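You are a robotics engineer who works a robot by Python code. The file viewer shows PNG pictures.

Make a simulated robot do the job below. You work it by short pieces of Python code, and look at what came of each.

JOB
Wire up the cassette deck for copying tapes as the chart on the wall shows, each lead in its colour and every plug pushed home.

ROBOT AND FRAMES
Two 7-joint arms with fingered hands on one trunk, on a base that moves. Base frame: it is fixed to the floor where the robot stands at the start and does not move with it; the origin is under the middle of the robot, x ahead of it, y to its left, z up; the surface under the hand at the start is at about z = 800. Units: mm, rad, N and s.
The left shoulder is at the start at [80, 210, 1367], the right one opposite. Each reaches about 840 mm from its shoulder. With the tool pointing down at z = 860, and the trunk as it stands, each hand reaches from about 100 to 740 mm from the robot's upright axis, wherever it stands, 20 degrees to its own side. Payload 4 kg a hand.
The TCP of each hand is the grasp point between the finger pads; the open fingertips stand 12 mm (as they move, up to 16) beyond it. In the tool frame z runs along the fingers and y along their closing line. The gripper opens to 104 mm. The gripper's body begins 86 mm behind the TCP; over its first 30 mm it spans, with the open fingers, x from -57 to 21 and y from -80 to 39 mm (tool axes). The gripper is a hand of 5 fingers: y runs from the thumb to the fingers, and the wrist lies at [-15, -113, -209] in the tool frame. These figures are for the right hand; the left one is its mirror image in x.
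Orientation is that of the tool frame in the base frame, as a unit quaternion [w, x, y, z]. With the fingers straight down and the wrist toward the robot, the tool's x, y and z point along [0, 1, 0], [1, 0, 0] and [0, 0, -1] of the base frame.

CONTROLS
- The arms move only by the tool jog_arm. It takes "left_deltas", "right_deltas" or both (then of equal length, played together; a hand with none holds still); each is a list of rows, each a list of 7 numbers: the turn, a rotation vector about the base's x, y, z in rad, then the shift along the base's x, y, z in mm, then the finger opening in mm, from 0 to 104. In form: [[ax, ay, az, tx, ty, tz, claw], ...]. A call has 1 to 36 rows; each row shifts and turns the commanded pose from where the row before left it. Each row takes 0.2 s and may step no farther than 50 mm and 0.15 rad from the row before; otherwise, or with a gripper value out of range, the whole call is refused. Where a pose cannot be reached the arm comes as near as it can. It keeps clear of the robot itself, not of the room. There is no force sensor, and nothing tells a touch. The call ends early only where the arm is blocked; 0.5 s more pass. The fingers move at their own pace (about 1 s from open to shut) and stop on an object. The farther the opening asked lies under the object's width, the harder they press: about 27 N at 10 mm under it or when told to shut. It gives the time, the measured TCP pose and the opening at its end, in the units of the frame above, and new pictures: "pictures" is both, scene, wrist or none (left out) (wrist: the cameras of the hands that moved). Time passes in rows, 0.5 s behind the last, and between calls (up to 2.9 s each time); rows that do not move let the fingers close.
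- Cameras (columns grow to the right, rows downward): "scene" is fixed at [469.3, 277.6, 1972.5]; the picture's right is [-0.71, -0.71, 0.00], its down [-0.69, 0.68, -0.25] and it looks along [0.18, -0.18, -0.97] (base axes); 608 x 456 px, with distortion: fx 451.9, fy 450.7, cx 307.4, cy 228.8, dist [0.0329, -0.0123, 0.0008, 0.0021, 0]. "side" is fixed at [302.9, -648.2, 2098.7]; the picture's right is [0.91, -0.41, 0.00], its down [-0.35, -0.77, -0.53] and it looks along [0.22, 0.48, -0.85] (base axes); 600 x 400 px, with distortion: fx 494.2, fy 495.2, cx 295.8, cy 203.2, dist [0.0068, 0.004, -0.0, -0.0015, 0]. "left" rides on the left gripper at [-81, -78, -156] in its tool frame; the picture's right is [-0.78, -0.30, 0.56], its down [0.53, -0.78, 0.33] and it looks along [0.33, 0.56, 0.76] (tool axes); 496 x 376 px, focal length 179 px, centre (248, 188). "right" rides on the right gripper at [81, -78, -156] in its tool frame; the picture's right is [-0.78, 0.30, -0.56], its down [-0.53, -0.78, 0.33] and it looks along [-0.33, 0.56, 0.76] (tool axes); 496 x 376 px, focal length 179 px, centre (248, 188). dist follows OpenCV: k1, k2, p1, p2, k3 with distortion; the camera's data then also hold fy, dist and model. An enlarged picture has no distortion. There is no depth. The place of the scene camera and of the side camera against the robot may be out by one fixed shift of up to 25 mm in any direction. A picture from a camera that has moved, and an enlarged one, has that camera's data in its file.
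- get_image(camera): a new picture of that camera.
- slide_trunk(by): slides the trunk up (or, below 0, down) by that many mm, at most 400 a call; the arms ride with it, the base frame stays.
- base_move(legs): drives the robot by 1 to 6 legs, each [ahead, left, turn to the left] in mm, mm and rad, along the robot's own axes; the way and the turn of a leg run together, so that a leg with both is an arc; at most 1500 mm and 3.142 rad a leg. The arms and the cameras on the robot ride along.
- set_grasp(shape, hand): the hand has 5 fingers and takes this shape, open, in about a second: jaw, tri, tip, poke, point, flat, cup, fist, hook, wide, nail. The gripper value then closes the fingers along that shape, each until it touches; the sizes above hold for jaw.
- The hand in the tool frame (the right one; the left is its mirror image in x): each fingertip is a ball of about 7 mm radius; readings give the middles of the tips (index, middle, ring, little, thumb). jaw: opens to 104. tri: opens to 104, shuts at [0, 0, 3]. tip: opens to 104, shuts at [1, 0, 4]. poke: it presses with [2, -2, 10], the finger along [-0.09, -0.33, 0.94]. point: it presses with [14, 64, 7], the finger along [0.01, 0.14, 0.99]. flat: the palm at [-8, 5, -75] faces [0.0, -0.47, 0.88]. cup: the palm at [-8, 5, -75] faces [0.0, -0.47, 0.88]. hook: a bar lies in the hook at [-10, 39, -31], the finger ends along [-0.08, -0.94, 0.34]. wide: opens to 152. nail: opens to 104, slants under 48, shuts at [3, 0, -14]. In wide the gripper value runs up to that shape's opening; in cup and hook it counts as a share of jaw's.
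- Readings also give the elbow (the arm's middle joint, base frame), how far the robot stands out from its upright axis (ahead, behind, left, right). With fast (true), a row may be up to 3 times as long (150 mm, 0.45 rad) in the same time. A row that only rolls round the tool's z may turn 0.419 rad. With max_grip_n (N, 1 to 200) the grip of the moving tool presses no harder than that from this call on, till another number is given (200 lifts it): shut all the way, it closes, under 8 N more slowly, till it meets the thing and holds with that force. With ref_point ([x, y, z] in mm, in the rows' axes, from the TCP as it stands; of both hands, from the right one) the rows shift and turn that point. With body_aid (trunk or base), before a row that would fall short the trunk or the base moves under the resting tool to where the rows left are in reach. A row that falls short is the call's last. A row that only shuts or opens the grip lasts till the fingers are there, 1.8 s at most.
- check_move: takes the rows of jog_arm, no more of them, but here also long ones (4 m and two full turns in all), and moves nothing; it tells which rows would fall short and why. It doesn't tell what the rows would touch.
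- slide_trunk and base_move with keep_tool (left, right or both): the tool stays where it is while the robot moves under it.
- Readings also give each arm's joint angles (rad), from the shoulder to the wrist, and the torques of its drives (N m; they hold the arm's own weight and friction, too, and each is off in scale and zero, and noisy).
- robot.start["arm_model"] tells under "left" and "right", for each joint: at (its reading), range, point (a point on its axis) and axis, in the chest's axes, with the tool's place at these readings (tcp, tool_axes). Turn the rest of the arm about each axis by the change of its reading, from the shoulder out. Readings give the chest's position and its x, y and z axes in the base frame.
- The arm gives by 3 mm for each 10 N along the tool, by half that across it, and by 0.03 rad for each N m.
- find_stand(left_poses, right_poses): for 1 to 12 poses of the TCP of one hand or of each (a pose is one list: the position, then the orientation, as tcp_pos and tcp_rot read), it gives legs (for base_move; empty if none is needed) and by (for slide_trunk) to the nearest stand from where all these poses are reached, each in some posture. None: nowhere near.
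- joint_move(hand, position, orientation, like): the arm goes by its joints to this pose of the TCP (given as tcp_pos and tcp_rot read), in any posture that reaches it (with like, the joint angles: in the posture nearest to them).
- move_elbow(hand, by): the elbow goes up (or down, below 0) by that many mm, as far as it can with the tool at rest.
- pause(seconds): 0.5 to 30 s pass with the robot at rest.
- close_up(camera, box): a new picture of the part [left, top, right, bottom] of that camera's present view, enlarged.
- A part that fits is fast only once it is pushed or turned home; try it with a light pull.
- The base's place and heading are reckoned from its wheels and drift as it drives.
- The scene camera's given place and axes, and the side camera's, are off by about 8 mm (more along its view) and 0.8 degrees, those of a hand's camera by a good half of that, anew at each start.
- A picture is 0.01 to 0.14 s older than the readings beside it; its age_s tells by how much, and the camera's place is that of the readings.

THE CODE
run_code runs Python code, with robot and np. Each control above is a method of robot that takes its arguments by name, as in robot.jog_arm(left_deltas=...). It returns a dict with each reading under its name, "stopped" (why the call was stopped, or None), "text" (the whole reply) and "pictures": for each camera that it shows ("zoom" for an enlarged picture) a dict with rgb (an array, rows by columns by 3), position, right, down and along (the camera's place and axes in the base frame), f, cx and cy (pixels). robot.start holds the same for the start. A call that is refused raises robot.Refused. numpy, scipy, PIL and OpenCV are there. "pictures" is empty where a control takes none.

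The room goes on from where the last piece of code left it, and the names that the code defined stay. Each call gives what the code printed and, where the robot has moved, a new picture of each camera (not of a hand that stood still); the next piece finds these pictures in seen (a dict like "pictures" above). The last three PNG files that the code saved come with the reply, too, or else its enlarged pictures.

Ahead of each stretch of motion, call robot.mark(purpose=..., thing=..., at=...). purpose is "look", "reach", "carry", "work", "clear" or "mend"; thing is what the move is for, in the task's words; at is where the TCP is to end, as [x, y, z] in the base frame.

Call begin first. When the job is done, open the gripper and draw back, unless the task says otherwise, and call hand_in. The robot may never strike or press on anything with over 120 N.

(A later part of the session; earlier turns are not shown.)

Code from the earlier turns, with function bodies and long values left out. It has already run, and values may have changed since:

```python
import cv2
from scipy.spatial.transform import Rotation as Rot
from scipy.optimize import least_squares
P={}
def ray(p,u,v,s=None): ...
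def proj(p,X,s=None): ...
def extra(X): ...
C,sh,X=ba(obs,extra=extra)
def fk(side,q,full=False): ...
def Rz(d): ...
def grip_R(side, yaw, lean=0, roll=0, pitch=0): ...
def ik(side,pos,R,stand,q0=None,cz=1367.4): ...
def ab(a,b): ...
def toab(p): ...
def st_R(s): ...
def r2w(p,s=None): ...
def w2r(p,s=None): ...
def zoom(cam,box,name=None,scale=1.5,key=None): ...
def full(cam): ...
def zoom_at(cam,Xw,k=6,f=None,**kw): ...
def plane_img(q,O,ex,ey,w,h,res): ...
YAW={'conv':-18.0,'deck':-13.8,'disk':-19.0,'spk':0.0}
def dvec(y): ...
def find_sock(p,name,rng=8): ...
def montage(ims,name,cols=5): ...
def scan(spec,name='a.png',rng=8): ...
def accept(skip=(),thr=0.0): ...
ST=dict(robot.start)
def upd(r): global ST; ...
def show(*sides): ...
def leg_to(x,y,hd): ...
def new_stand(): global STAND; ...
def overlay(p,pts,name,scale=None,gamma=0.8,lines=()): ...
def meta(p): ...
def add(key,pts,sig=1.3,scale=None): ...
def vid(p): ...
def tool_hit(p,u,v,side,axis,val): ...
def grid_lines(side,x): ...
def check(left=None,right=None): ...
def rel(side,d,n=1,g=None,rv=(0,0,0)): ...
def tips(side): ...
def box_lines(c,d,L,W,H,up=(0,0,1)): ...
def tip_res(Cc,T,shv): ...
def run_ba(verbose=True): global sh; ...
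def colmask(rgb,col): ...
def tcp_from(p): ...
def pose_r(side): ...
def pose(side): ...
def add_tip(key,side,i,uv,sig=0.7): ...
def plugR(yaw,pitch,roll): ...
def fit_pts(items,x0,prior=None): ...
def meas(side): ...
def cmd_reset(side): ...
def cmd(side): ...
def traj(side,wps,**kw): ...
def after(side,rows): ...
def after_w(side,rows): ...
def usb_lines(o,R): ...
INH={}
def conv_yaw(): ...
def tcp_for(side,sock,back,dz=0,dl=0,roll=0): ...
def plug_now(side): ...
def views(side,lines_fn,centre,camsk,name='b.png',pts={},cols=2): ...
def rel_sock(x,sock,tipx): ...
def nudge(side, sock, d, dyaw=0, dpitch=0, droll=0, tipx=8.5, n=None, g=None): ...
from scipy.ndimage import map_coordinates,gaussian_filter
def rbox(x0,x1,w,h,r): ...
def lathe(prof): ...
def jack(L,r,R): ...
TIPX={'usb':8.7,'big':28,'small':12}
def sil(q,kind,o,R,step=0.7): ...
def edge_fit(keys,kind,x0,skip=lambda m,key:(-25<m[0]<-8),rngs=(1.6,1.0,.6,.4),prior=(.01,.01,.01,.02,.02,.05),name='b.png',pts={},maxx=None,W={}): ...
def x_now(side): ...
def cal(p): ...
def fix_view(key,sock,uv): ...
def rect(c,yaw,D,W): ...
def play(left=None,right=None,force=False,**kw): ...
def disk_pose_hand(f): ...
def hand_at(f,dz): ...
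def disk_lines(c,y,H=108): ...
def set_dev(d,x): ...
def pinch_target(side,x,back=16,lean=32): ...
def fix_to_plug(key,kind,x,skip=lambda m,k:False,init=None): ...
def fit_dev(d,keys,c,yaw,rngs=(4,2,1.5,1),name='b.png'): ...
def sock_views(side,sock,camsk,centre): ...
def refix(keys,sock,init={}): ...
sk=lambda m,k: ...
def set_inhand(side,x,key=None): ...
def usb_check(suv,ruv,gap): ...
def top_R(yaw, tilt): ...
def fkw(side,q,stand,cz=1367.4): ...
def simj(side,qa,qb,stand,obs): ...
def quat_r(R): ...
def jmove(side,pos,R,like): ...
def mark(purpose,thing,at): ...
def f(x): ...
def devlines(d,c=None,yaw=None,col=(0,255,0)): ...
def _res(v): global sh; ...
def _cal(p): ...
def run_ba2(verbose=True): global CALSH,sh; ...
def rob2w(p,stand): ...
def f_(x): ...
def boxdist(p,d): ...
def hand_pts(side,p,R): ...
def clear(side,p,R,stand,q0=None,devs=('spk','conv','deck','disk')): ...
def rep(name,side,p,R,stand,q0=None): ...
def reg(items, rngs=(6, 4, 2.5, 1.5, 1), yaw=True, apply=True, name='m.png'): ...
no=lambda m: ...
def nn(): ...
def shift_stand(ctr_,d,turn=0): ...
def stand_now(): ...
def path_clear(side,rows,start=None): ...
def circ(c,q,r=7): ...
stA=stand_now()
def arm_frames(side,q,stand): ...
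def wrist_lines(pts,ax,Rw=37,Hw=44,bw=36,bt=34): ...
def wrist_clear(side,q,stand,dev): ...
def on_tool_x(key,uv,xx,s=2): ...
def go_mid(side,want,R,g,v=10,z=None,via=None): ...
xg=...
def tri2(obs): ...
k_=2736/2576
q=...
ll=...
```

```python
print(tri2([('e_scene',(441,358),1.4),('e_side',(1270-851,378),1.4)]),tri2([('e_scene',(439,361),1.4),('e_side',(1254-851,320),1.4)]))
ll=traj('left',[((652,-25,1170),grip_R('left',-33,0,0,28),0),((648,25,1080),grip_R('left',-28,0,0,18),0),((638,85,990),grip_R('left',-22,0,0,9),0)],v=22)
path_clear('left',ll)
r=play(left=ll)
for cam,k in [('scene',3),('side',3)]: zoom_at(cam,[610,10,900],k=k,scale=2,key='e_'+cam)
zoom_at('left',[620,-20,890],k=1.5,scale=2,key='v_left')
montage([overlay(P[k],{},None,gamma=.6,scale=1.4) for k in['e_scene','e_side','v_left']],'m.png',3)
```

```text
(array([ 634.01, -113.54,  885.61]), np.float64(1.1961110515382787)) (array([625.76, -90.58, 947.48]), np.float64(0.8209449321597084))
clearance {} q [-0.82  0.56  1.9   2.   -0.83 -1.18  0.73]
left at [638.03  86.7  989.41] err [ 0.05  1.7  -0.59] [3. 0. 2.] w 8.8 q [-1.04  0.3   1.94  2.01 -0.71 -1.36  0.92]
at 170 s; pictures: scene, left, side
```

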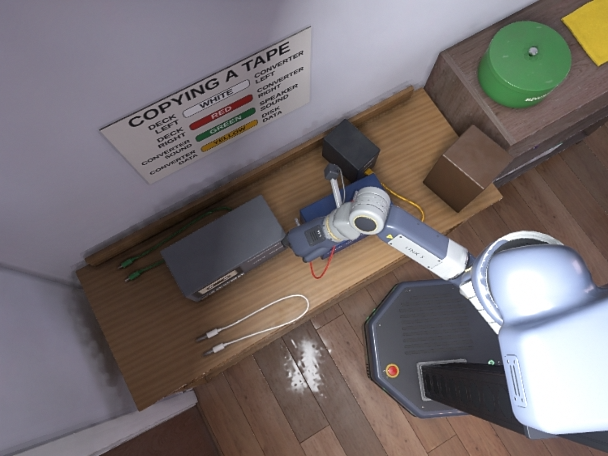

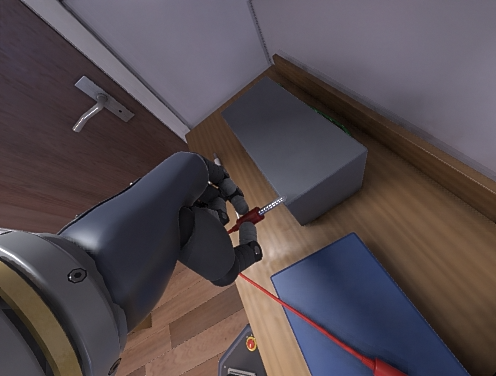

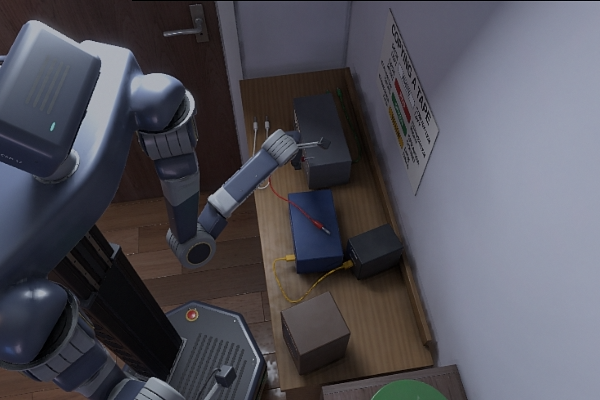

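View /workdir/runs/start0/m.png

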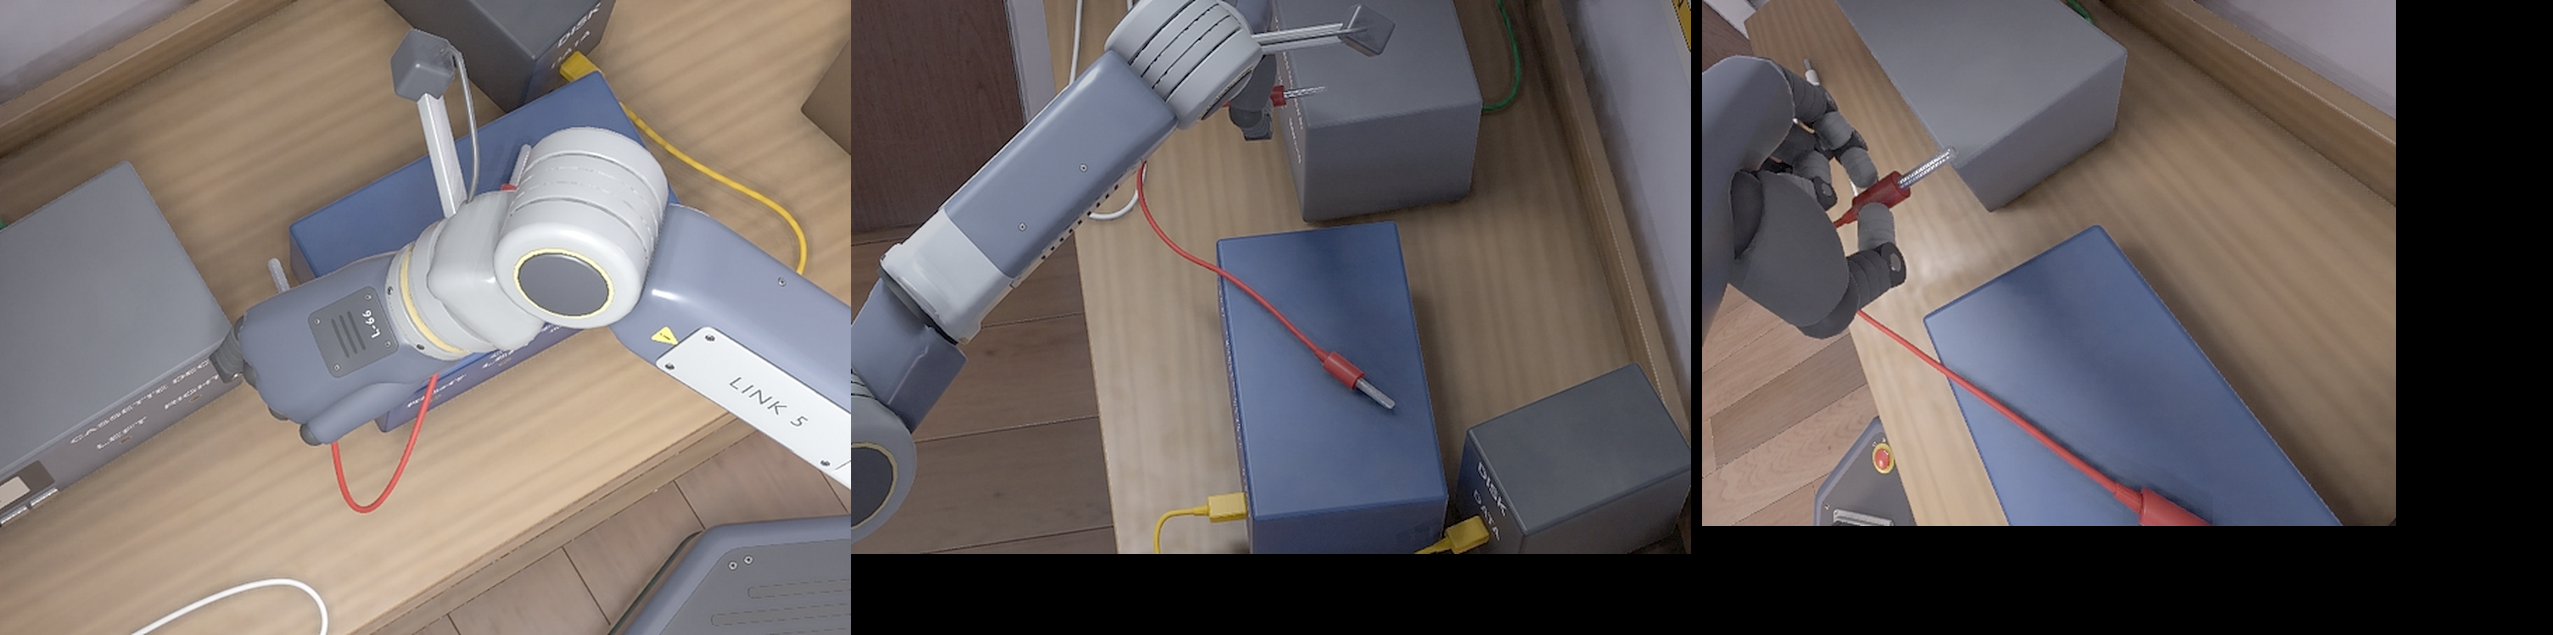

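```python
tt,Rt=tcp_for('left','deck_R',45)
# keep the hand upright about the plug's axis
print(tt,Rot.from_matrix(grip_R('left',YAW['deck'],0).T@Rt).as_rotvec(degrees=True))
ll=traj('left',[(tt+[-4,-12,70],grip_R('left',-17,0,0,4),0),(tt+[-5,0,15],Rt,0),(tt,Rt,0)],v=22)
path_clear('left',ll)
r=play(left=ll); print(ST['left_elbow'])
nK=dvec(YAW['deck']); ctr_=X['deck_R']-22*nK
vs=sock_views('left','deck_R',[('left',4),('scene',6),('side',6)],ctr_)
zoom_at('side',[600,30,870],k=3,scale=2,key='e_side')
montage([overlay(P[k],{'R':X['deck_R'],'L':X['deck_L']},None,gamma=.6,scale=2) for k in['v_left','v_scene','v_side','e_side']],'m.png',2)
```

```text
[625.32 149.4  832.87] [ 1.18 -0.75 -0.41]
clearance {'conv': 31, 'deck': 44} q [-0.68  0.28  1.88  1.46 -0.83 -1.02  1.1 ]
left at [625.9  149.88 832.18] err [ 0.59  0.48 -0.69] [-4. -0. -1.] w 8.8 q [-0.93  0.14  1.97  1.47 -0.71 -1.12  1.21]
[299.0, -49.2, 1070.3]
left socket score 0.16 [ 5.6 -0. ] px [517.22 239.17]
scene socket score 0.69 [ 0.  -0.1] px [417.43 279.81]
side socket score 0.51 [-0.5 -1. ] px [517.6  291.06]
at 173 s; pictures: scene, left, side
```

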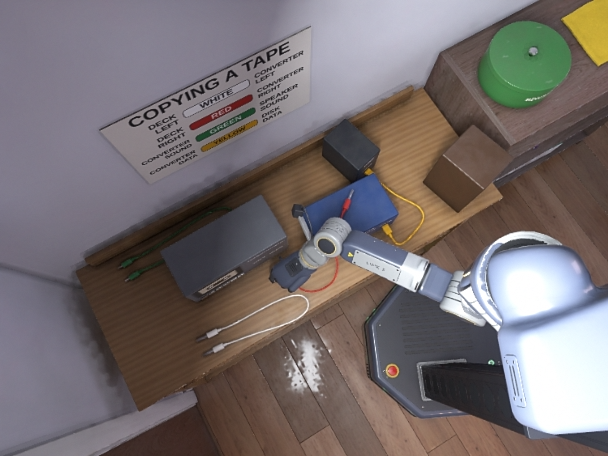

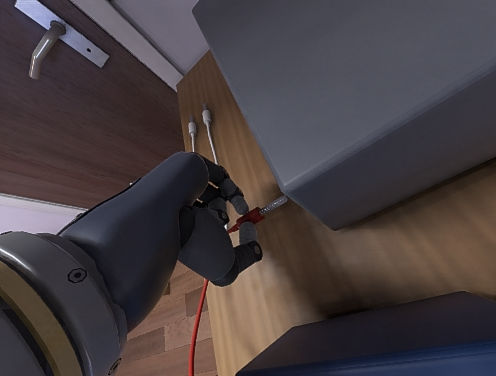

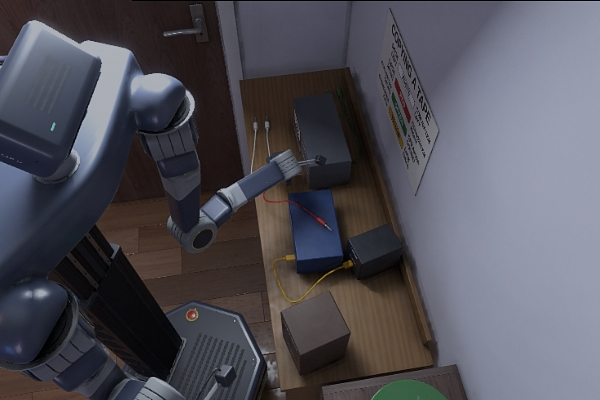

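View /workdir/runs/start0/m.png

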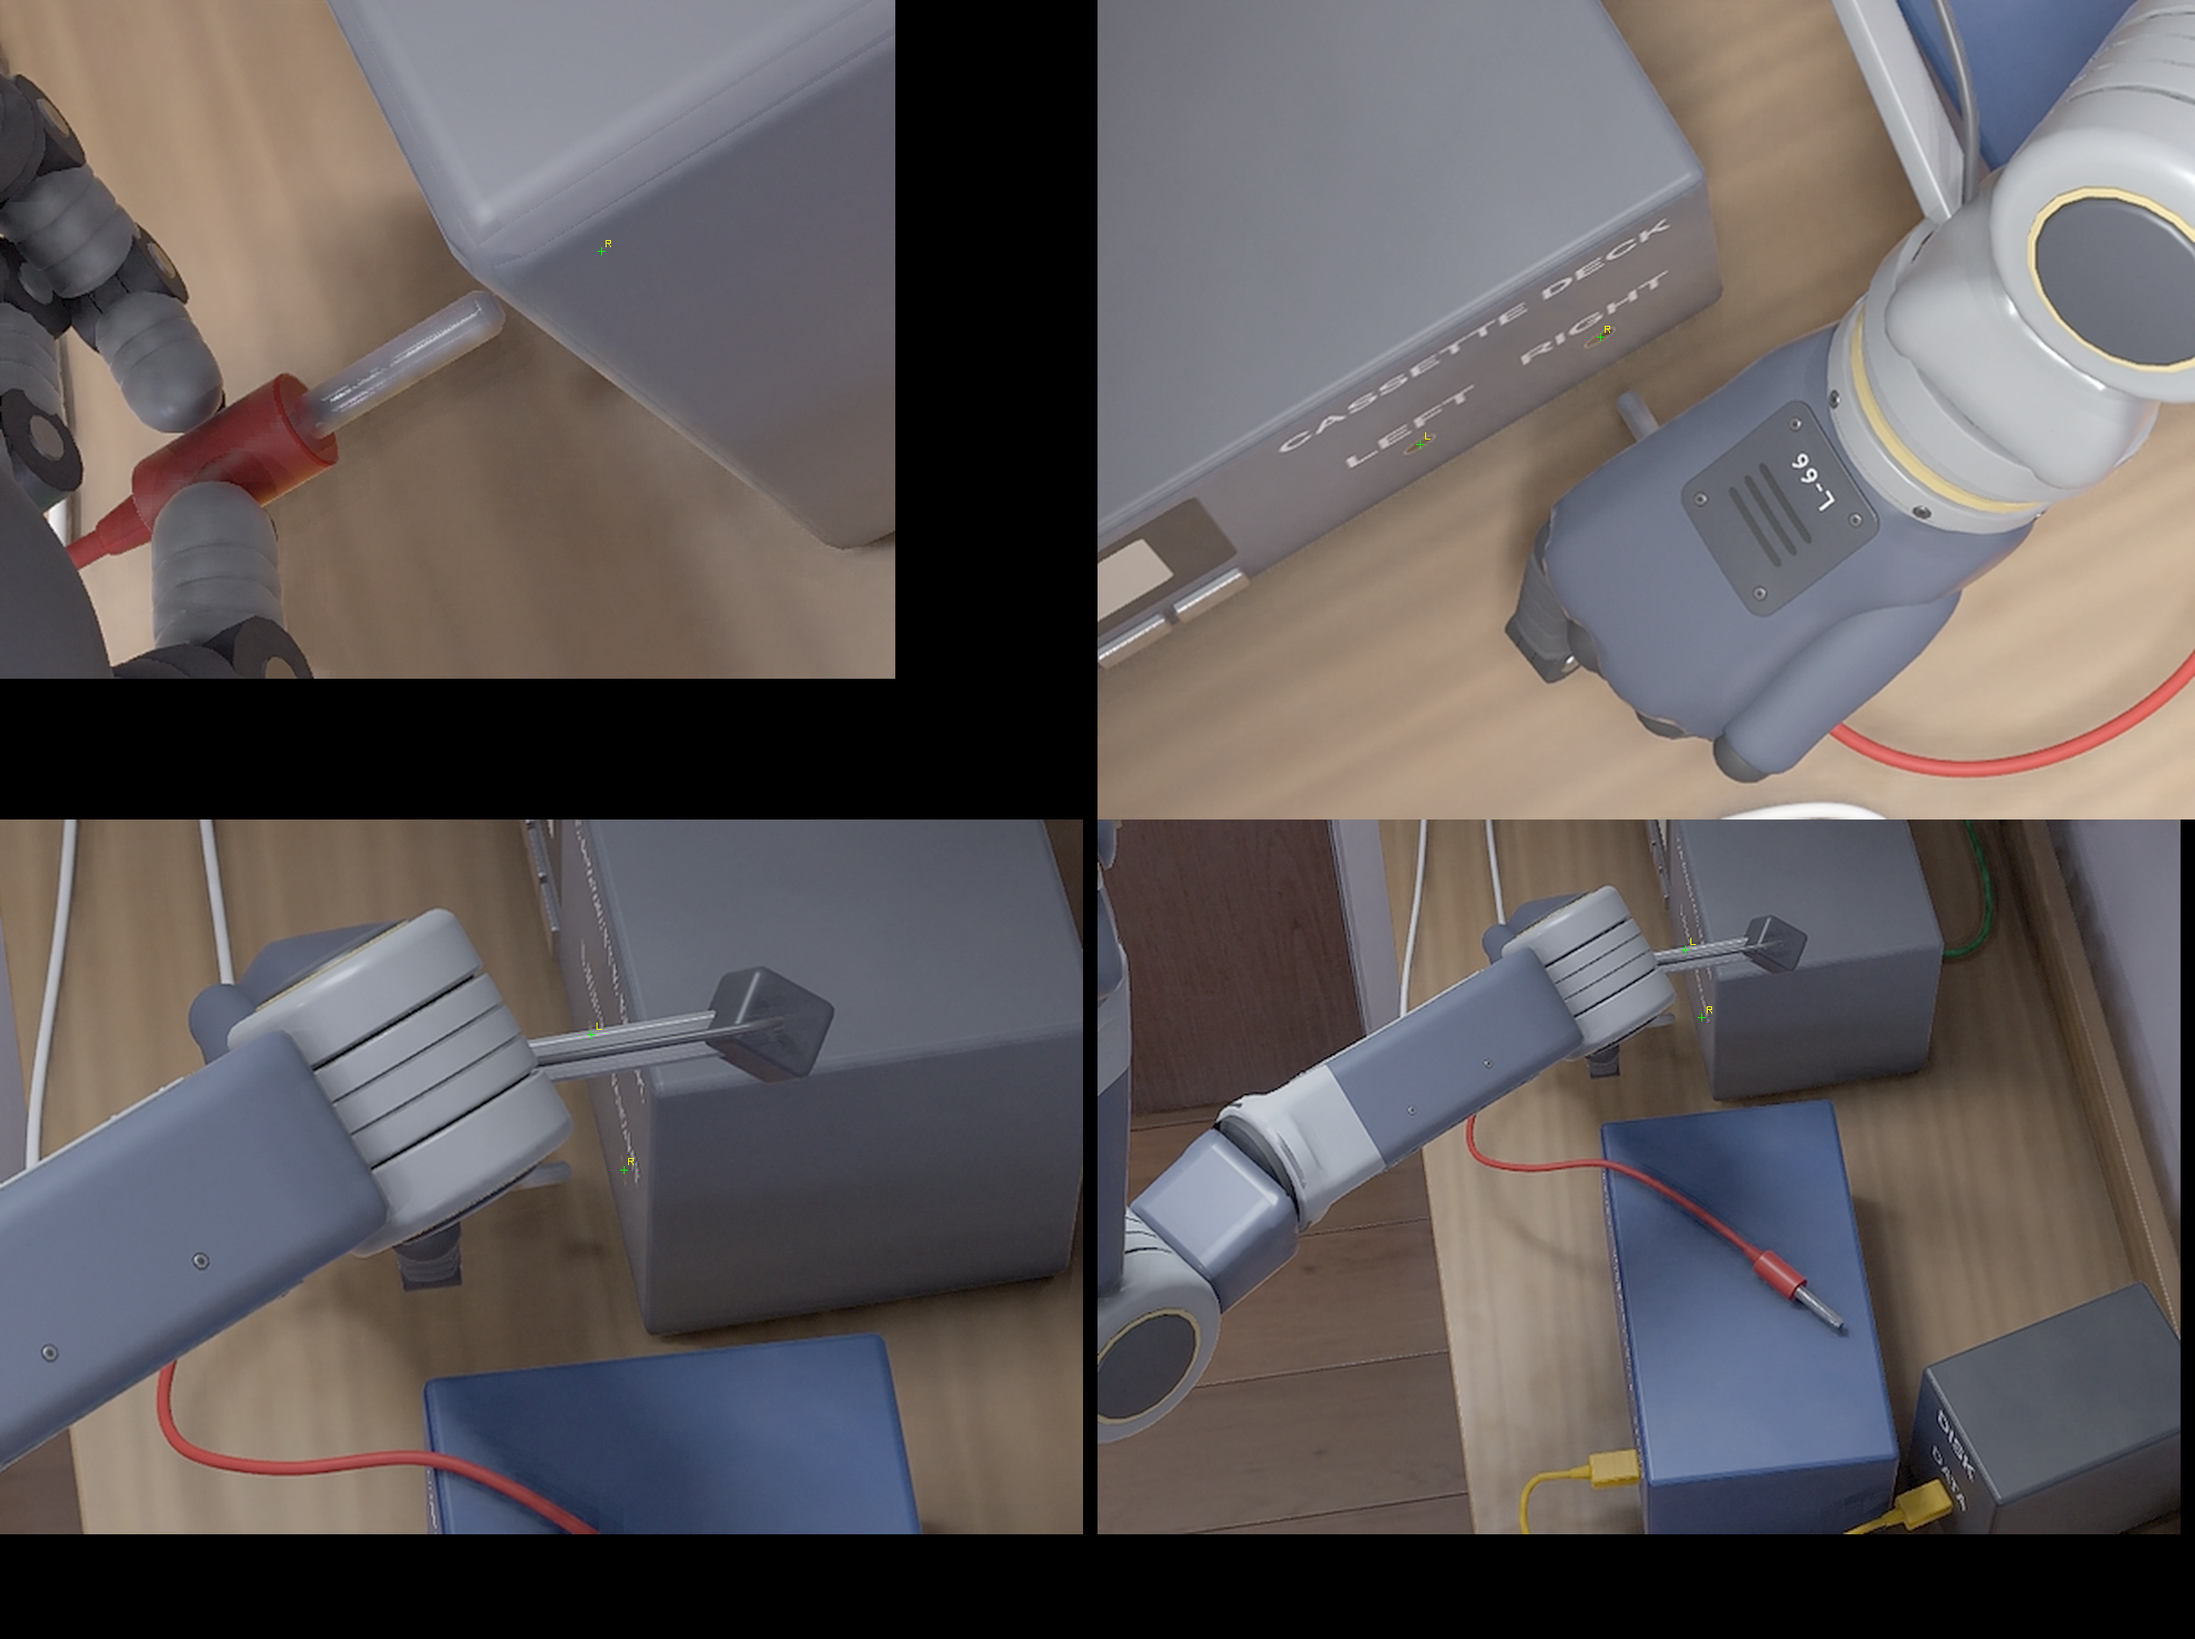

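```python
def plug_fit(keys,kind,x0,skip,rngs=(2,1.4,1,.6,.4),prior=(.01,.01,.01,.02,.02,10),free={},name='m.png',pts={},half=300):
    # like edge_fit, but views in free (key: weight) get a shift of their own
    x=np.array(x0,float); x0=x.copy(); Q0={k:cal(P[k]) for k in keys}; fk_=[k for k in keys if k in free]; z=np.r_[x,np.zeros(3*len(fk_))]
    lab={k:gaussian_filter(cv2.cvtColor(np.clip(255*(P[k]['rgb']/255.)**.7,0,255).astype(np.uint8),cv2.COLOR_RGB2LAB).astype(float)*[.6,1.5,1.5],(.8,.8,0)) for k in keys}
    def QQ(z):
        Q={k:dict(Q0[k]) for k in keys}
        for i,k in enumerate(fk_): Q[k]['position']=Q0[k]['position']+z[6+3*i:9+3*i]
        return Q
    for rg in rngs:
        D=[]; Q=QQ(z)
        for k in keys:
            S,pm=sil(Q[k],kind,z[:3],plugR(*z[3:6]),.5); S=np.array([s for s in S if not skip(s[:3],k)])
            if not len(S): continue
            ts=np.arange(-rg*pm-1,rg*pm+1.01,.25); U=S[:,None,3:5]+ts[None,:,None]*S[:,None,5:7]
            pr=np.stack([map_coordinates(lab[k][...,c],[U[...,1],U[...,0]],order=1,mode='nearest') for c in range(3)],-1)
            gr=np.linalg.norm(pr[:,8:]-pr[:,:-8],axis=2); tt=ts[4:-4]; j=(gr*np.exp(-.5*(tt/(rg*pm))**2)).argmax(1); st=gr[np.arange(len(j)),j]
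            ok=st>3; D.append((k,S[ok,:3],(S[:,3:5]+tt[j,None]*S[:,5:7])[ok],S[ok,5:7],pm,np.minimum(st[ok],15)/15))
        def f(z):
            R=plugR(*z[3:6]); Q=QQ(z); return np.concatenate([w*((proj(Q[k],z[:3]+m@R.T,1)-u)*n).sum(1)/pm for k,m,u,n,pm,w in D]+[(z[:6]-x0)*prior]+[z[6+3*i:9+3*i]*free[k] for i,k in enumerate(fk_)])
        z=least_squares(f,z,loss='cauchy',f_scale=.2).x
    Q=QQ(z); ims=[]; x=z[:6]
    for i,k in enumerate(fk_): P[k]['fix']=P[k].get('fix',0)+z[6+3*i:9+3*i]; print(k,'fix',P[k]['fix'])
    for k,m,u,n,pm,w in D:
        e=((proj(Q[k],x[:3]+m@plugR(*x[3:]).T,1)-u)*n).sum(1)/pm; print(' ',k,len(e),'med|e| %.2f'%np.median(abs(e)),end=';')
        s=min(9/pm,5); im=overlay(P[k],pts,None,scale=s,gamma=.55); S,_=sil(Q[k],kind,x[:3],plugR(*x[3:]),1.2)
        for a in S[:,3:5]: cv2.circle(im,tuple(np.round(((a+.5)*s-.5)*16).astype(int)),12,(0,255,0),-1,cv2.LINE_AA,4)
        c=proj(Q[k],x[:3]+plugR(*x[3:])[:,0]*(TIPX[kind]*.45),s).astype(int); ims.append(im[max(c[1]-half,0):c[1]+half,max(c[0]-half,0):c[0]+half])
    print('\nfit',x)
    if name: montage(ims,name,3)
    return x
x0=x_now('left'); print(x0)
sk=lambda m,k:{'v_left':m[0]<-27 or -22<m[0]<-8 or m[0]>27,'v_scene':m[0]<20,'v_side':m[0]<22}[k]
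xp=plug_fit(['v_left','v_scene','v_side'],'big',x0,sk,rngs=(3,2,1.4,1,.6,.4),free={'v_left':.1},pts={'R':X['deck_R']}); e=rel_sock(xp,'deck_R',30)
```

```text
[642.6  145.68 840.3  -13.71   0.12  -0.2 ]
v_left fix [-1.16  1.13  1.62]
  v_left 166 med|e| 0.03;  v_scene 47 med|e| 0.03;  v_side 40 med|e| 0.01;
fit [642.09 146.58 841.73 -12.99  -1.31  -0.2 ]
tip vs socket (along,left,up) [-15.19   2.42   0.27] yaw err 0.6 pitch -1.3 roll -0.2
at 173 s; pictures: m.png
```

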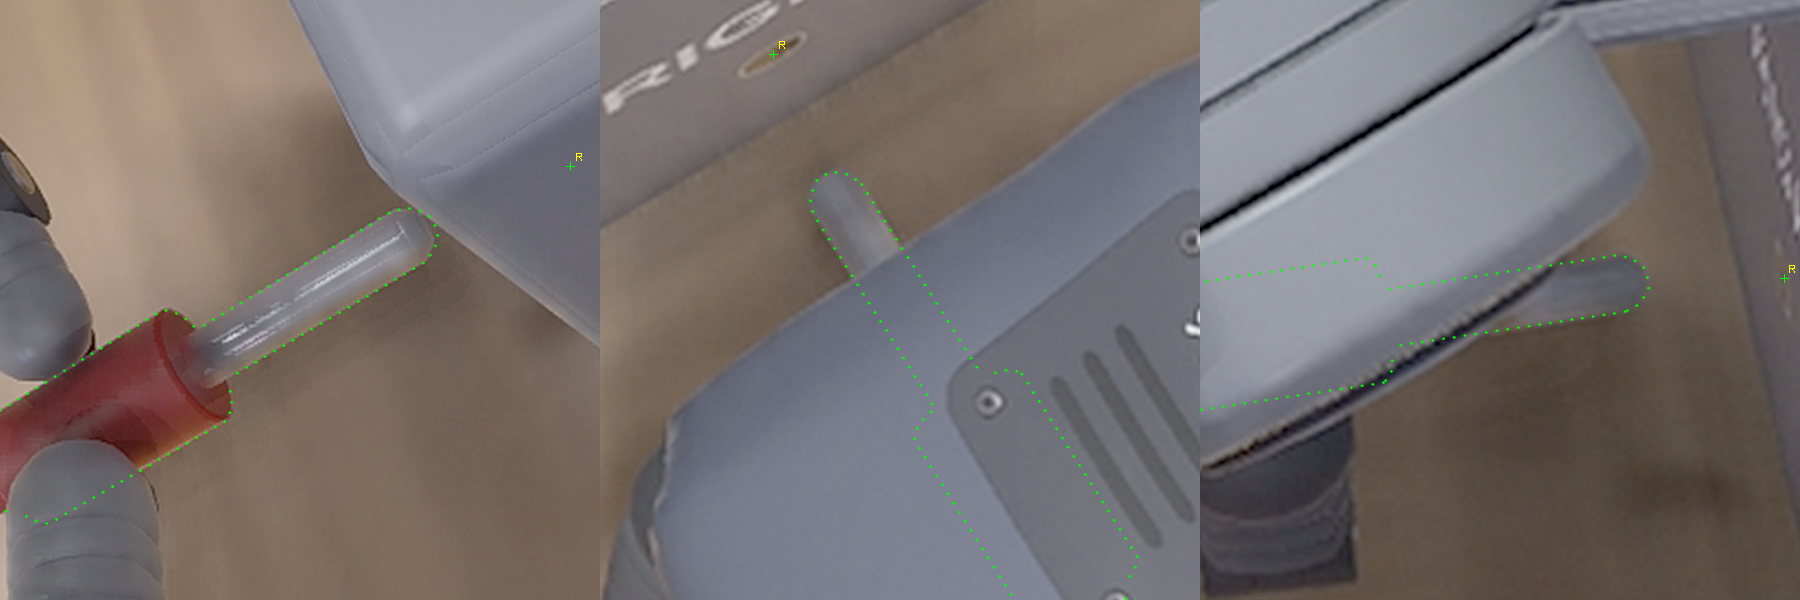

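```python
set_inhand('left',xp,'v_left'); print(INH['left'][0])
mark('work','red plug into deck RIGHT',X['deck_R']-17*nK+[0,0,-8])
r=play(left=nudge('left','deck_R',[12.2,-2.4,-0.2],dyaw=-0.5,dpitch=1.3,tipx=30,n=3),blend=0)
def pinviews(side,sock,cams_=('scene','side'),k=4,back=14):
    c_=X[sock]-back*dvec(YAW[sock.split('_')[0]])
    zoom_at(side,c_-8*dvec(YAW[sock.split('_')[0]]),k=k,scale=2,key='v_'+side)
    for cam in cams_: zoom_at(cam,c_,k=6,scale=2,key='v_'+cam)
pinviews('left','deck_R')
x0=xp.copy(); x0[:3]+=Rz(YAW['deck'])@np.array([12.2,-2.1,-0.8]); x0[3]-=.5; x0[4]+=1.3
P['v_left']['fix']=x0[:3]-x_now('left')[:3]
sk=lambda m,k:{'v_left':m[0]<-27 or -22<m[0]<-8 or m[0]>14,'v_scene':m[0]<20,'v_side':m[0]<22}[k]
xp=plug_fit(['v_left','v_scene','v_side'],'big',x0,sk,rngs=(2,1.4,1,.6,.4),prior=(.01,.01,.01,.1,.1,10),free={'v_left':.05},pts={'R':X['deck_R']}); e=rel_sock(xp,'deck_R',30)
```

```text
[-17.91  -1.24  -7.46]
left at [636.98 144.55 832.18] err [-0.07 -0.15  0.8 ] [-1.  4. -1.] w 8.8 q [-0.97  0.09  1.93  1.45 -0.67 -1.15  1.28]
v_left fix [-2.64  0.22  1.74]
  v_left 112 med|e| 0.04;  v_scene 47 med|e| 0.04;  v_side 40 med|e| 0.01;
fit [652.83 140.54 840.93 -13.51  -0.74  -0.2 ]
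tip vs socket (along,left,up) [-3.32 -1.2  -0.23] yaw err 0.1 pitch -0.7 roll -0.2
at 174 s; pictures: scene, left, side, m.png
```

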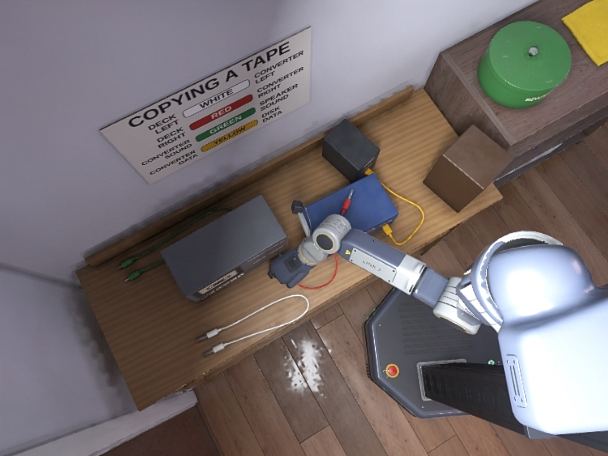

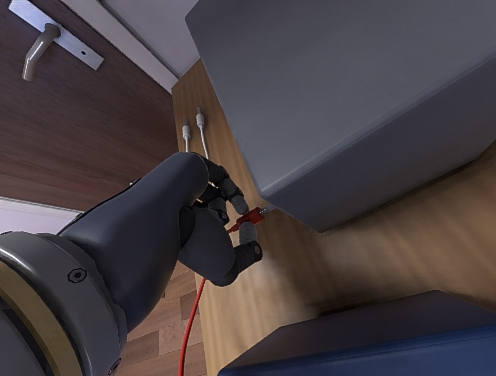

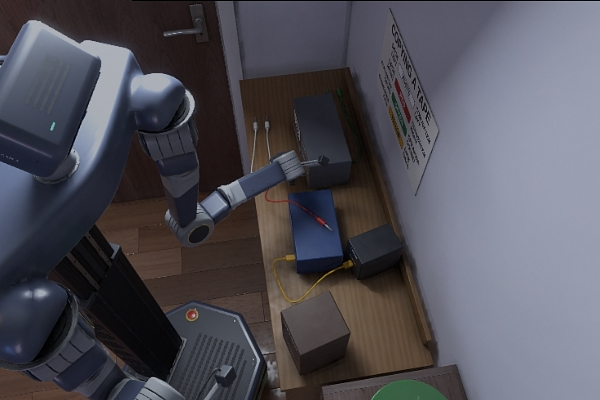

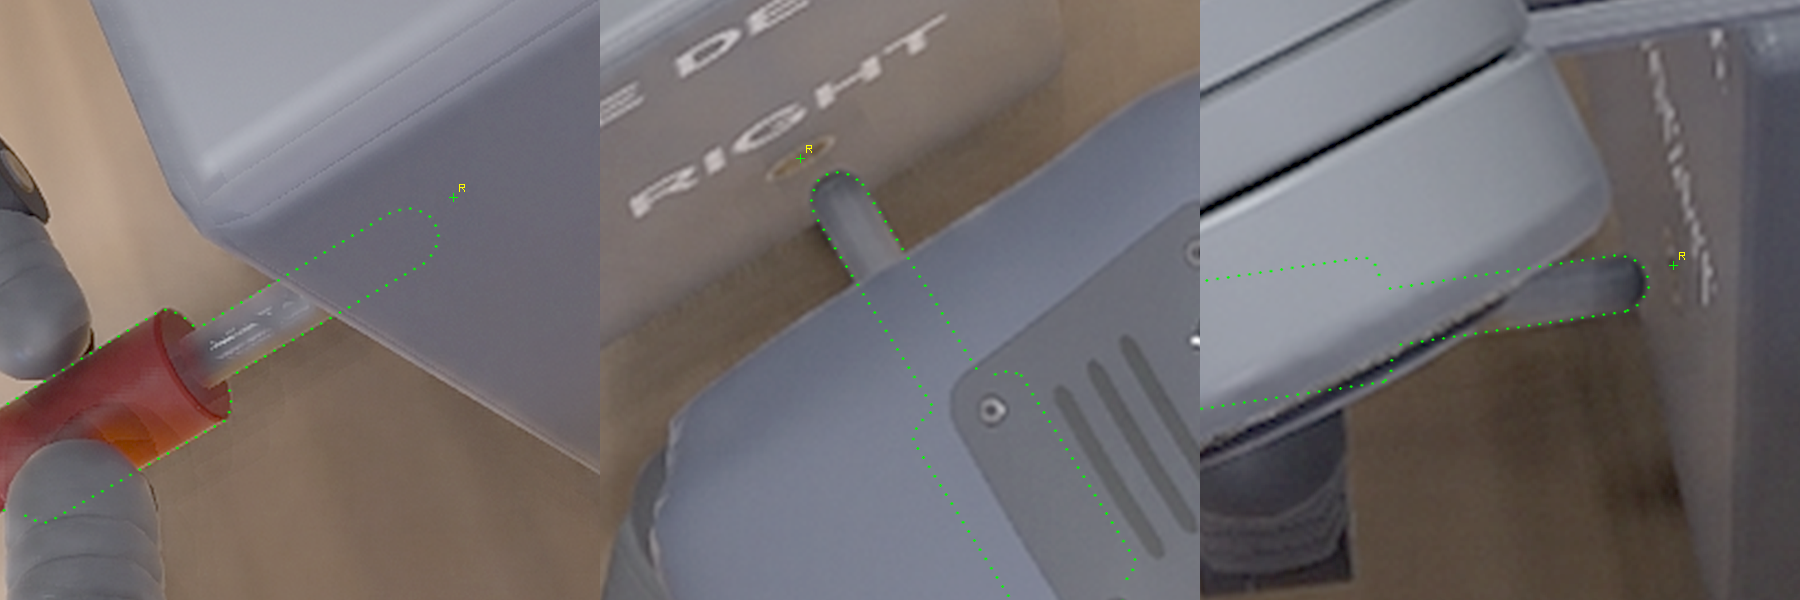

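```python
ll=nudge('left','deck_R',[1.5,1.0,0.2],dpitch=0.5,tipx=30,n=1)+rel('left',14*nK,4)
r=play(left=ll,blend=0); print('lag',Rz(-YAW['deck'])@(cmd('left')[0]-pose('left')[0]))
pinviews('left','deck_R')
montage([overlay(P[k],{'R':X['deck_R']},None,gamma=.55,scale=1.6) for k in['v_left','v_scene','v_side']],'m.png',3)
```

```text
left at [652.79 141.81 831.98] err [ 0.36 -0.2   0.82] [ 1.  1. -0.] w 8.8 q [-1.03 -0.06  1.81  1.41 -0.56 -1.23  1.42]
lag [-0.94 -0.99 -0.89]
at 176 s; pictures: scene, left, side
```

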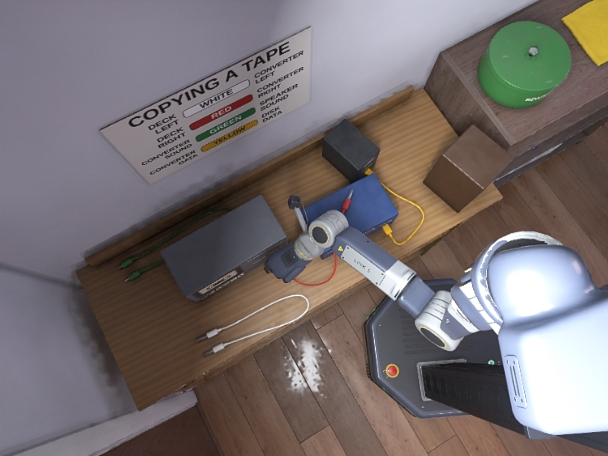

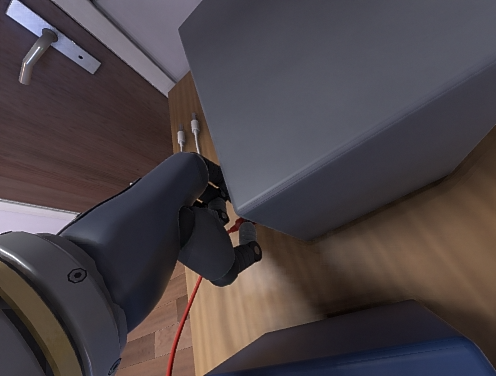

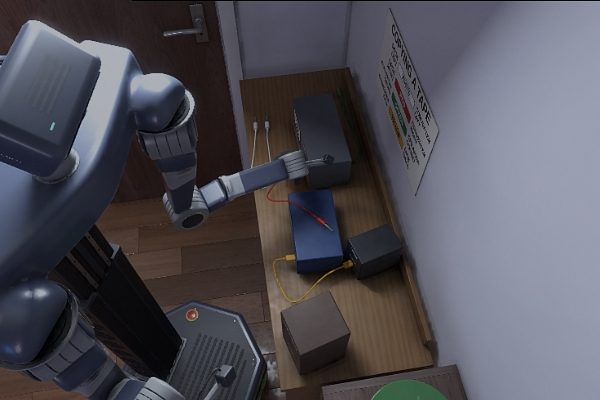

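View /workdir/runs/start0/m.png

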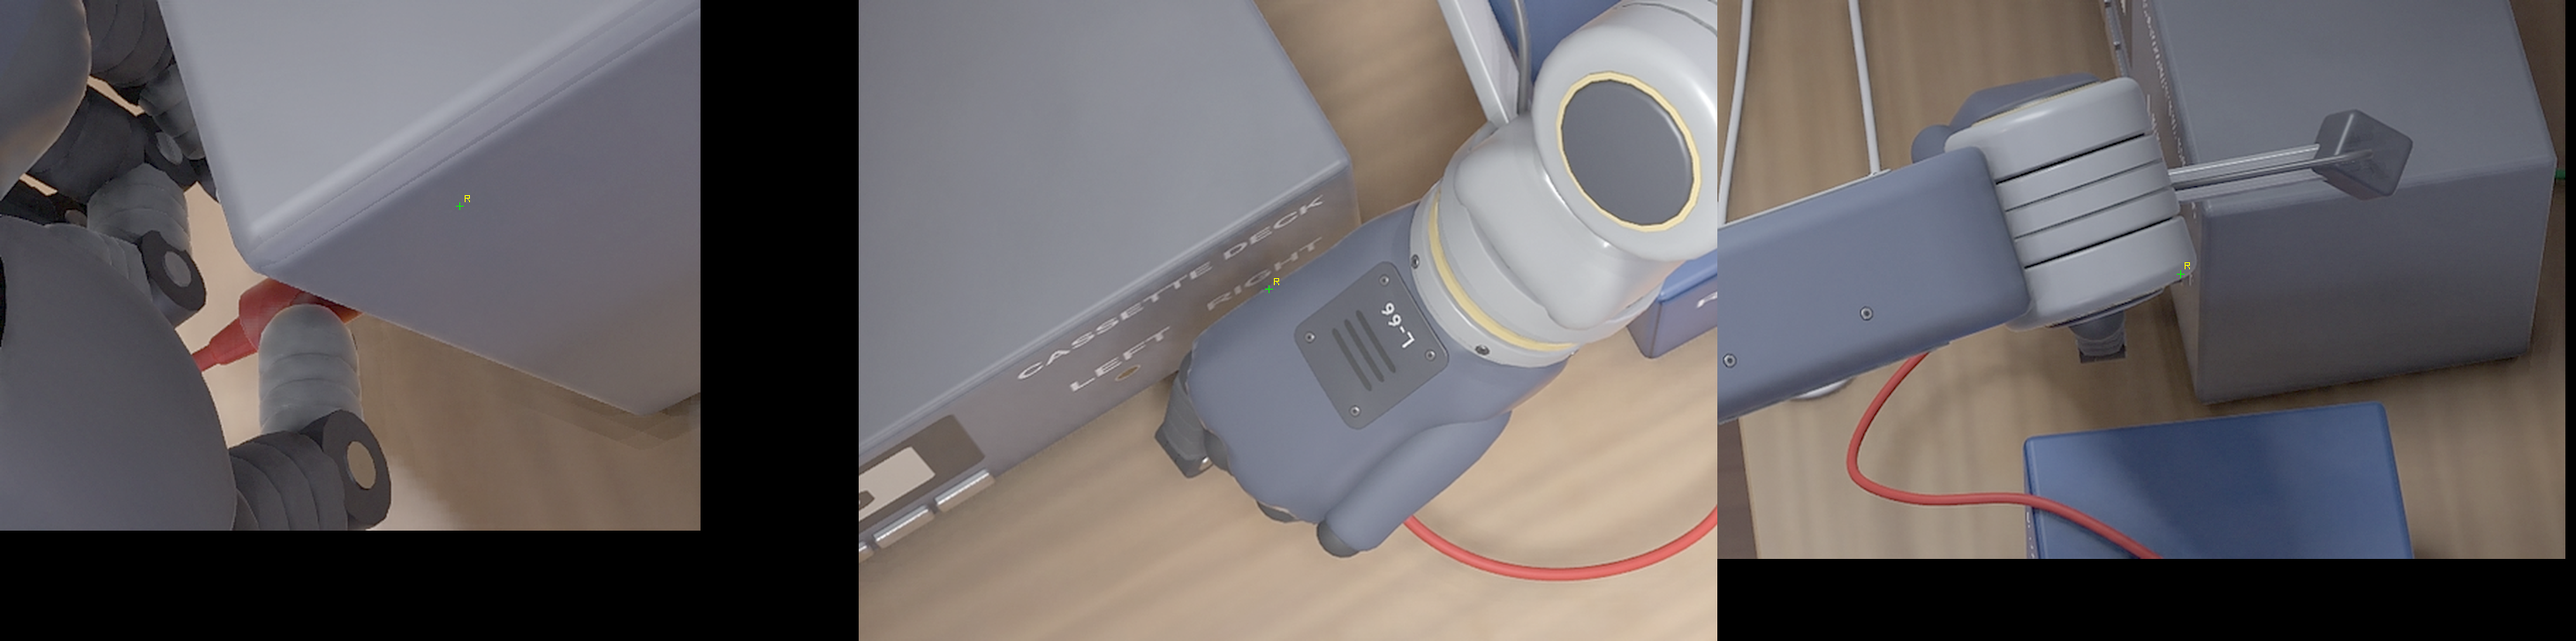

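```python
ll=rel('left',8*nK,2)
r=play(left=ll,blend=0); print('lag',Rz(-YAW['deck'])@(cmd('left')[0]-pose('left')[0]))
t0,R0=cmd('left'); piv=t0+R0@np.array([-2.7,-1.2,-7.5]); lK=np.array([-nK[1],nK[0],0])
def lean_rows(side,piv,axis,deg,g,n):
    t0,R0=cmd(side); rows=[]; tp_=t0
    for i in range(1,n+1):
        Q=Rot.from_rotvec(axis*np.radians(deg)*i/n).as_matrix(); t=piv+Q@(t0-piv)
        rows+=rel(side,t-tp_,1,g=g,rv=axis*np.radians(deg)/n); tp_=t
    return rows
ll=rel('left',[0,0,0],1,g=21)+lean_rows('left',piv,lK,-29,21,4)
path_clear('left',ll); check(left=ll)
```

```text
left at [659.94 140.02 831.77] err [-0.26 -0.1   0.61] [ 1.  2. -1.] w 8.8 q [-1.11 -0.13  1.8   1.39 -0.5  -1.27  1.49]
lag [-0.47 -0.4  -0.17]
clearance {'conv': 25, 'deck': 11} q [ 0.65 -0.23  0.26  1.47 -0.59 -0.61  1.72]
5 rows: every row is in reach
left fingertips at the last pose, as now bent (base frame): [[664.0, 142.0, 844.0], [630.0, 139.0, 876.0], [612.0, 140.0, 873.0], [599.0, 143.0, 871.0], [656.0, 119.0, 845.0]]
at 176 s; pictures: scene, left, side
```

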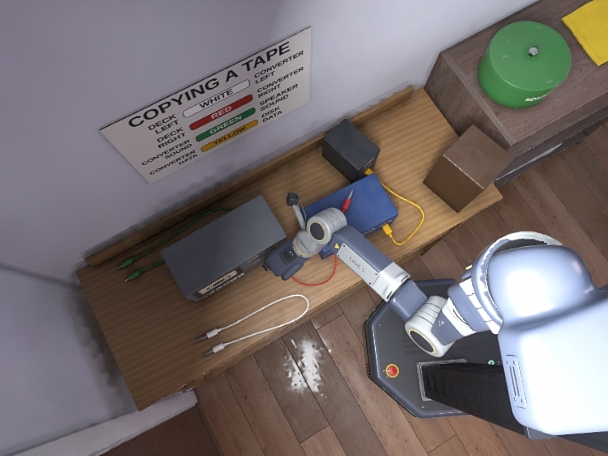

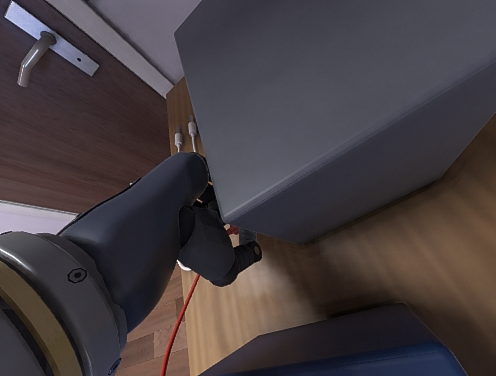

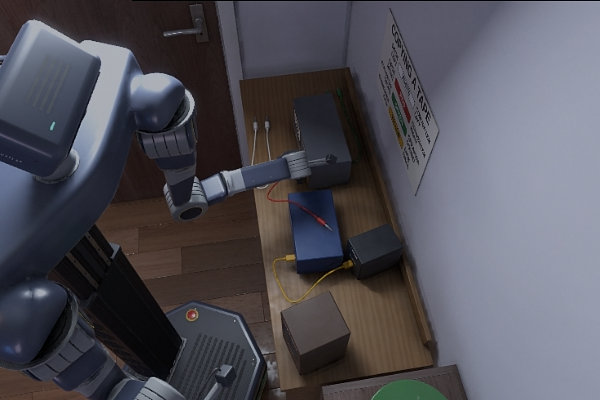

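```python
ll=rel('left',[0,0,0],1,g=18)+lean_rows('left',piv,lK,-29,18,4)
r=play(left=ll,blend=0); t_,R_=pose('left'); T_=tips('left')
pinviews('left','deck_R',back=12)
uv,sc,d_,vis=find_sock(P['v_left'],'deck_L',6); print('deck_L',sc,d_)
montage([overlay(P[k],{'R':X['deck_R'],'L':X['deck_L']},None,gamma=.55,scale=1.6) for k in['v_left','v_scene','v_side']],'m.png',3)
```

```text
left at [663.63 138.73 831.71] err [-0.46 -0.45  0.74] [ 3. -5.  1.] w 18.5 q [-1.06  0.35  2.44  1.48 -0.4  -0.41  1.02]
deck_L 0.17695637047290802 (np.float64(-5.300000000000001), np.float64(6.0))
at 179 s; pictures: scene, left, side
```

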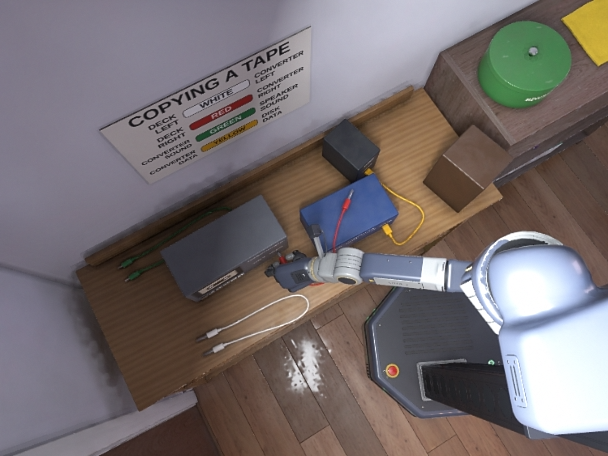

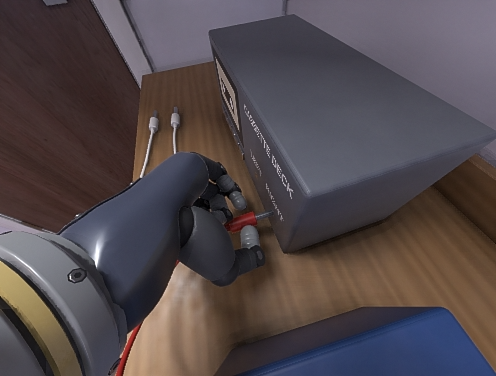

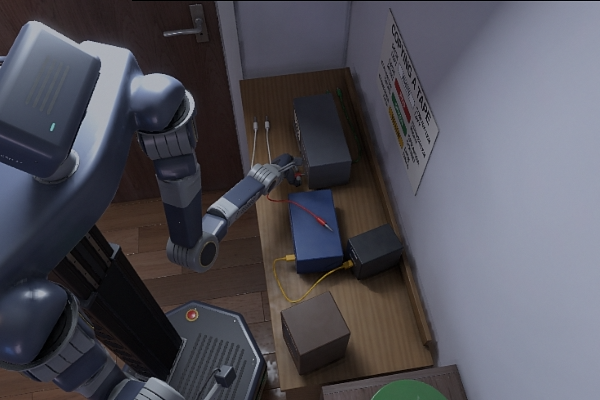

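View /workdir/runs/start0/m.png

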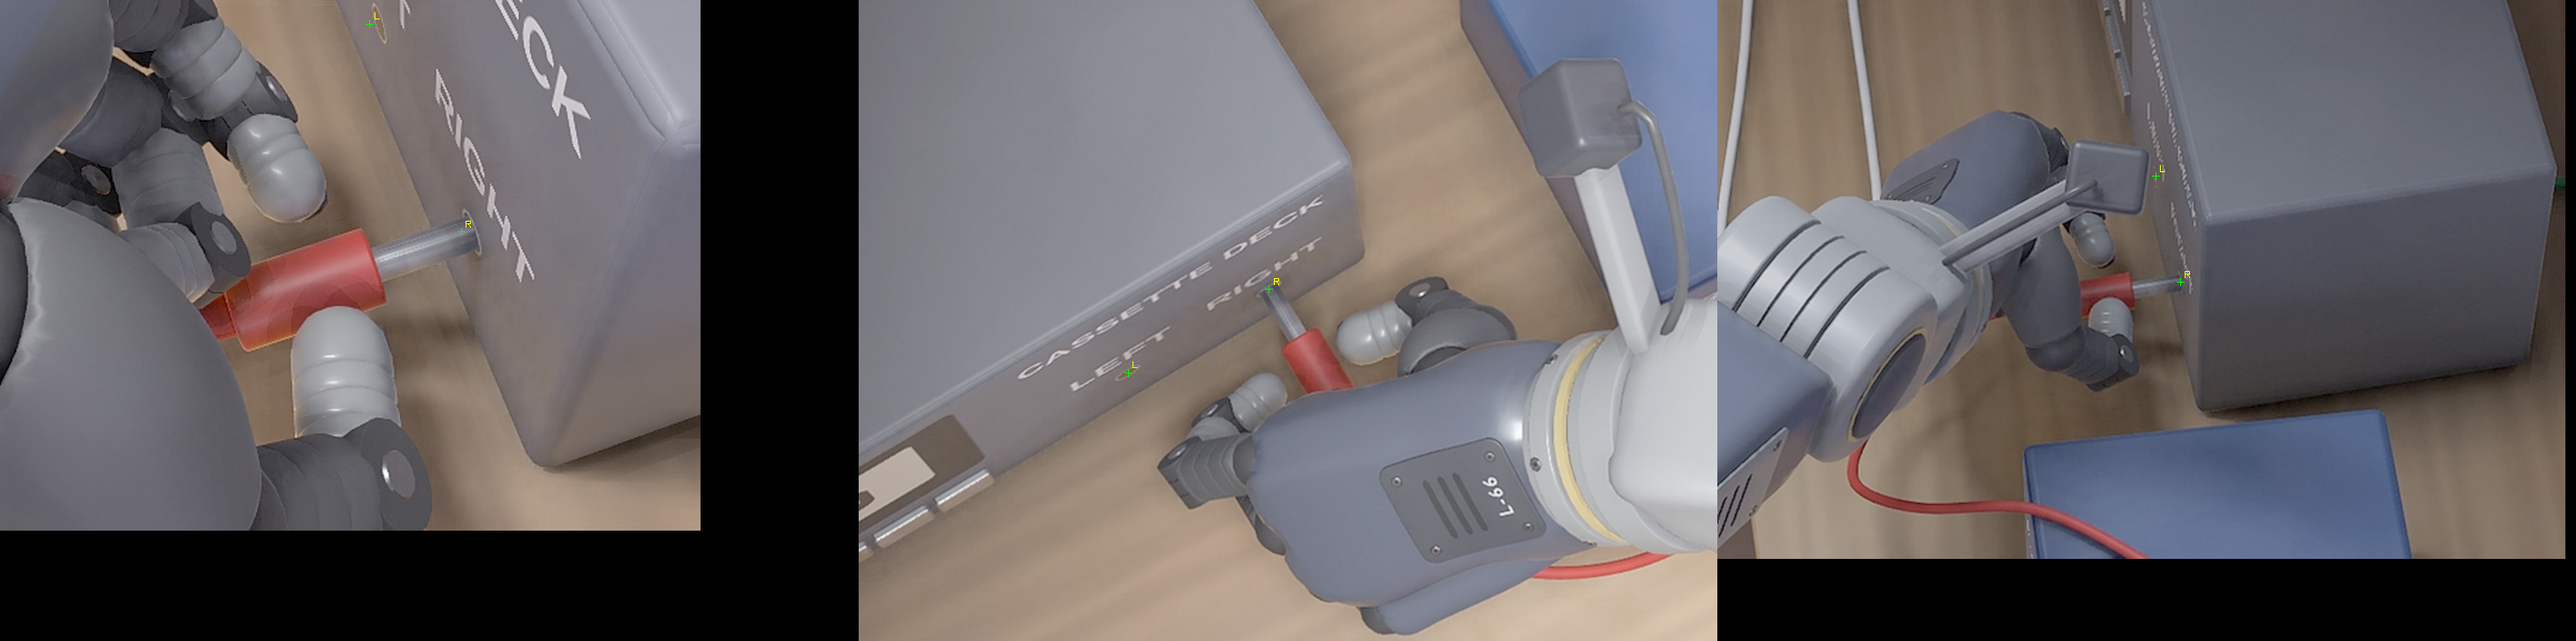

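```python
x0=np.r_[X['deck_R']-15*nK+[0,0,-1],YAW['deck'],3,0]
fix_view('v_left','deck_R',(np.array([471,232])*2916/2576+.5)/1.6*2-.5)
sk=lambda m,k:m[0]>12 or {'v_left':m[0]<-27 or (m[0]<-4 and m[1]<0) or m[0]<-20,'v_scene':m[0]<-16,'v_side':m[0]<-14 or (m[0]<-1 and m[1]<0)}[k]
xp=plug_fit(['v_left','v_scene','v_side'],'big',x0,sk,rngs=(3,2,1.4,1,.6,.4),prior=(.01,.01,.01,.01,.01,10),free={'v_left':.1},pts={'R':X['deck_R']}); e=rel_sock(xp,'deck_R',0)
def tips_rel(side,x,key=None):
    T_=tips(side); fx=P[key].get('fix',0) if key else 0; R=plugR(x[3],x[4],0); o=[R.T@(T_[i]+fx-x[:3]) for i in(0,4)]; print('index',o[0],'thumb',o[1],'mid',(o[0]+o[1])/2); return (o[0]+o[1])/2
m_=tips_rel('left',xp,'v_left')
```

```text
v_left shift [-1.41  1.06 -0.07]
v_left fix [-1.59  0.76  0.42]
  v_left 104 med|e| 0.04;  v_scene 118 med|e| 0.07;  v_side 86 med|e| 0.00;
fit [667.66 138.32 839.73 -13.85   1.35   0.  ]
tip vs socket (along,left,up) [-18.39   0.08  -1.04] yaw err -0.2 pitch 1.3 roll 0.0
index [-9.76 18.23  5.15] thumb [-11.05 -15.53   7.78] mid [-10.4    1.35   6.46]
at 179 s; pictures: m.png
```

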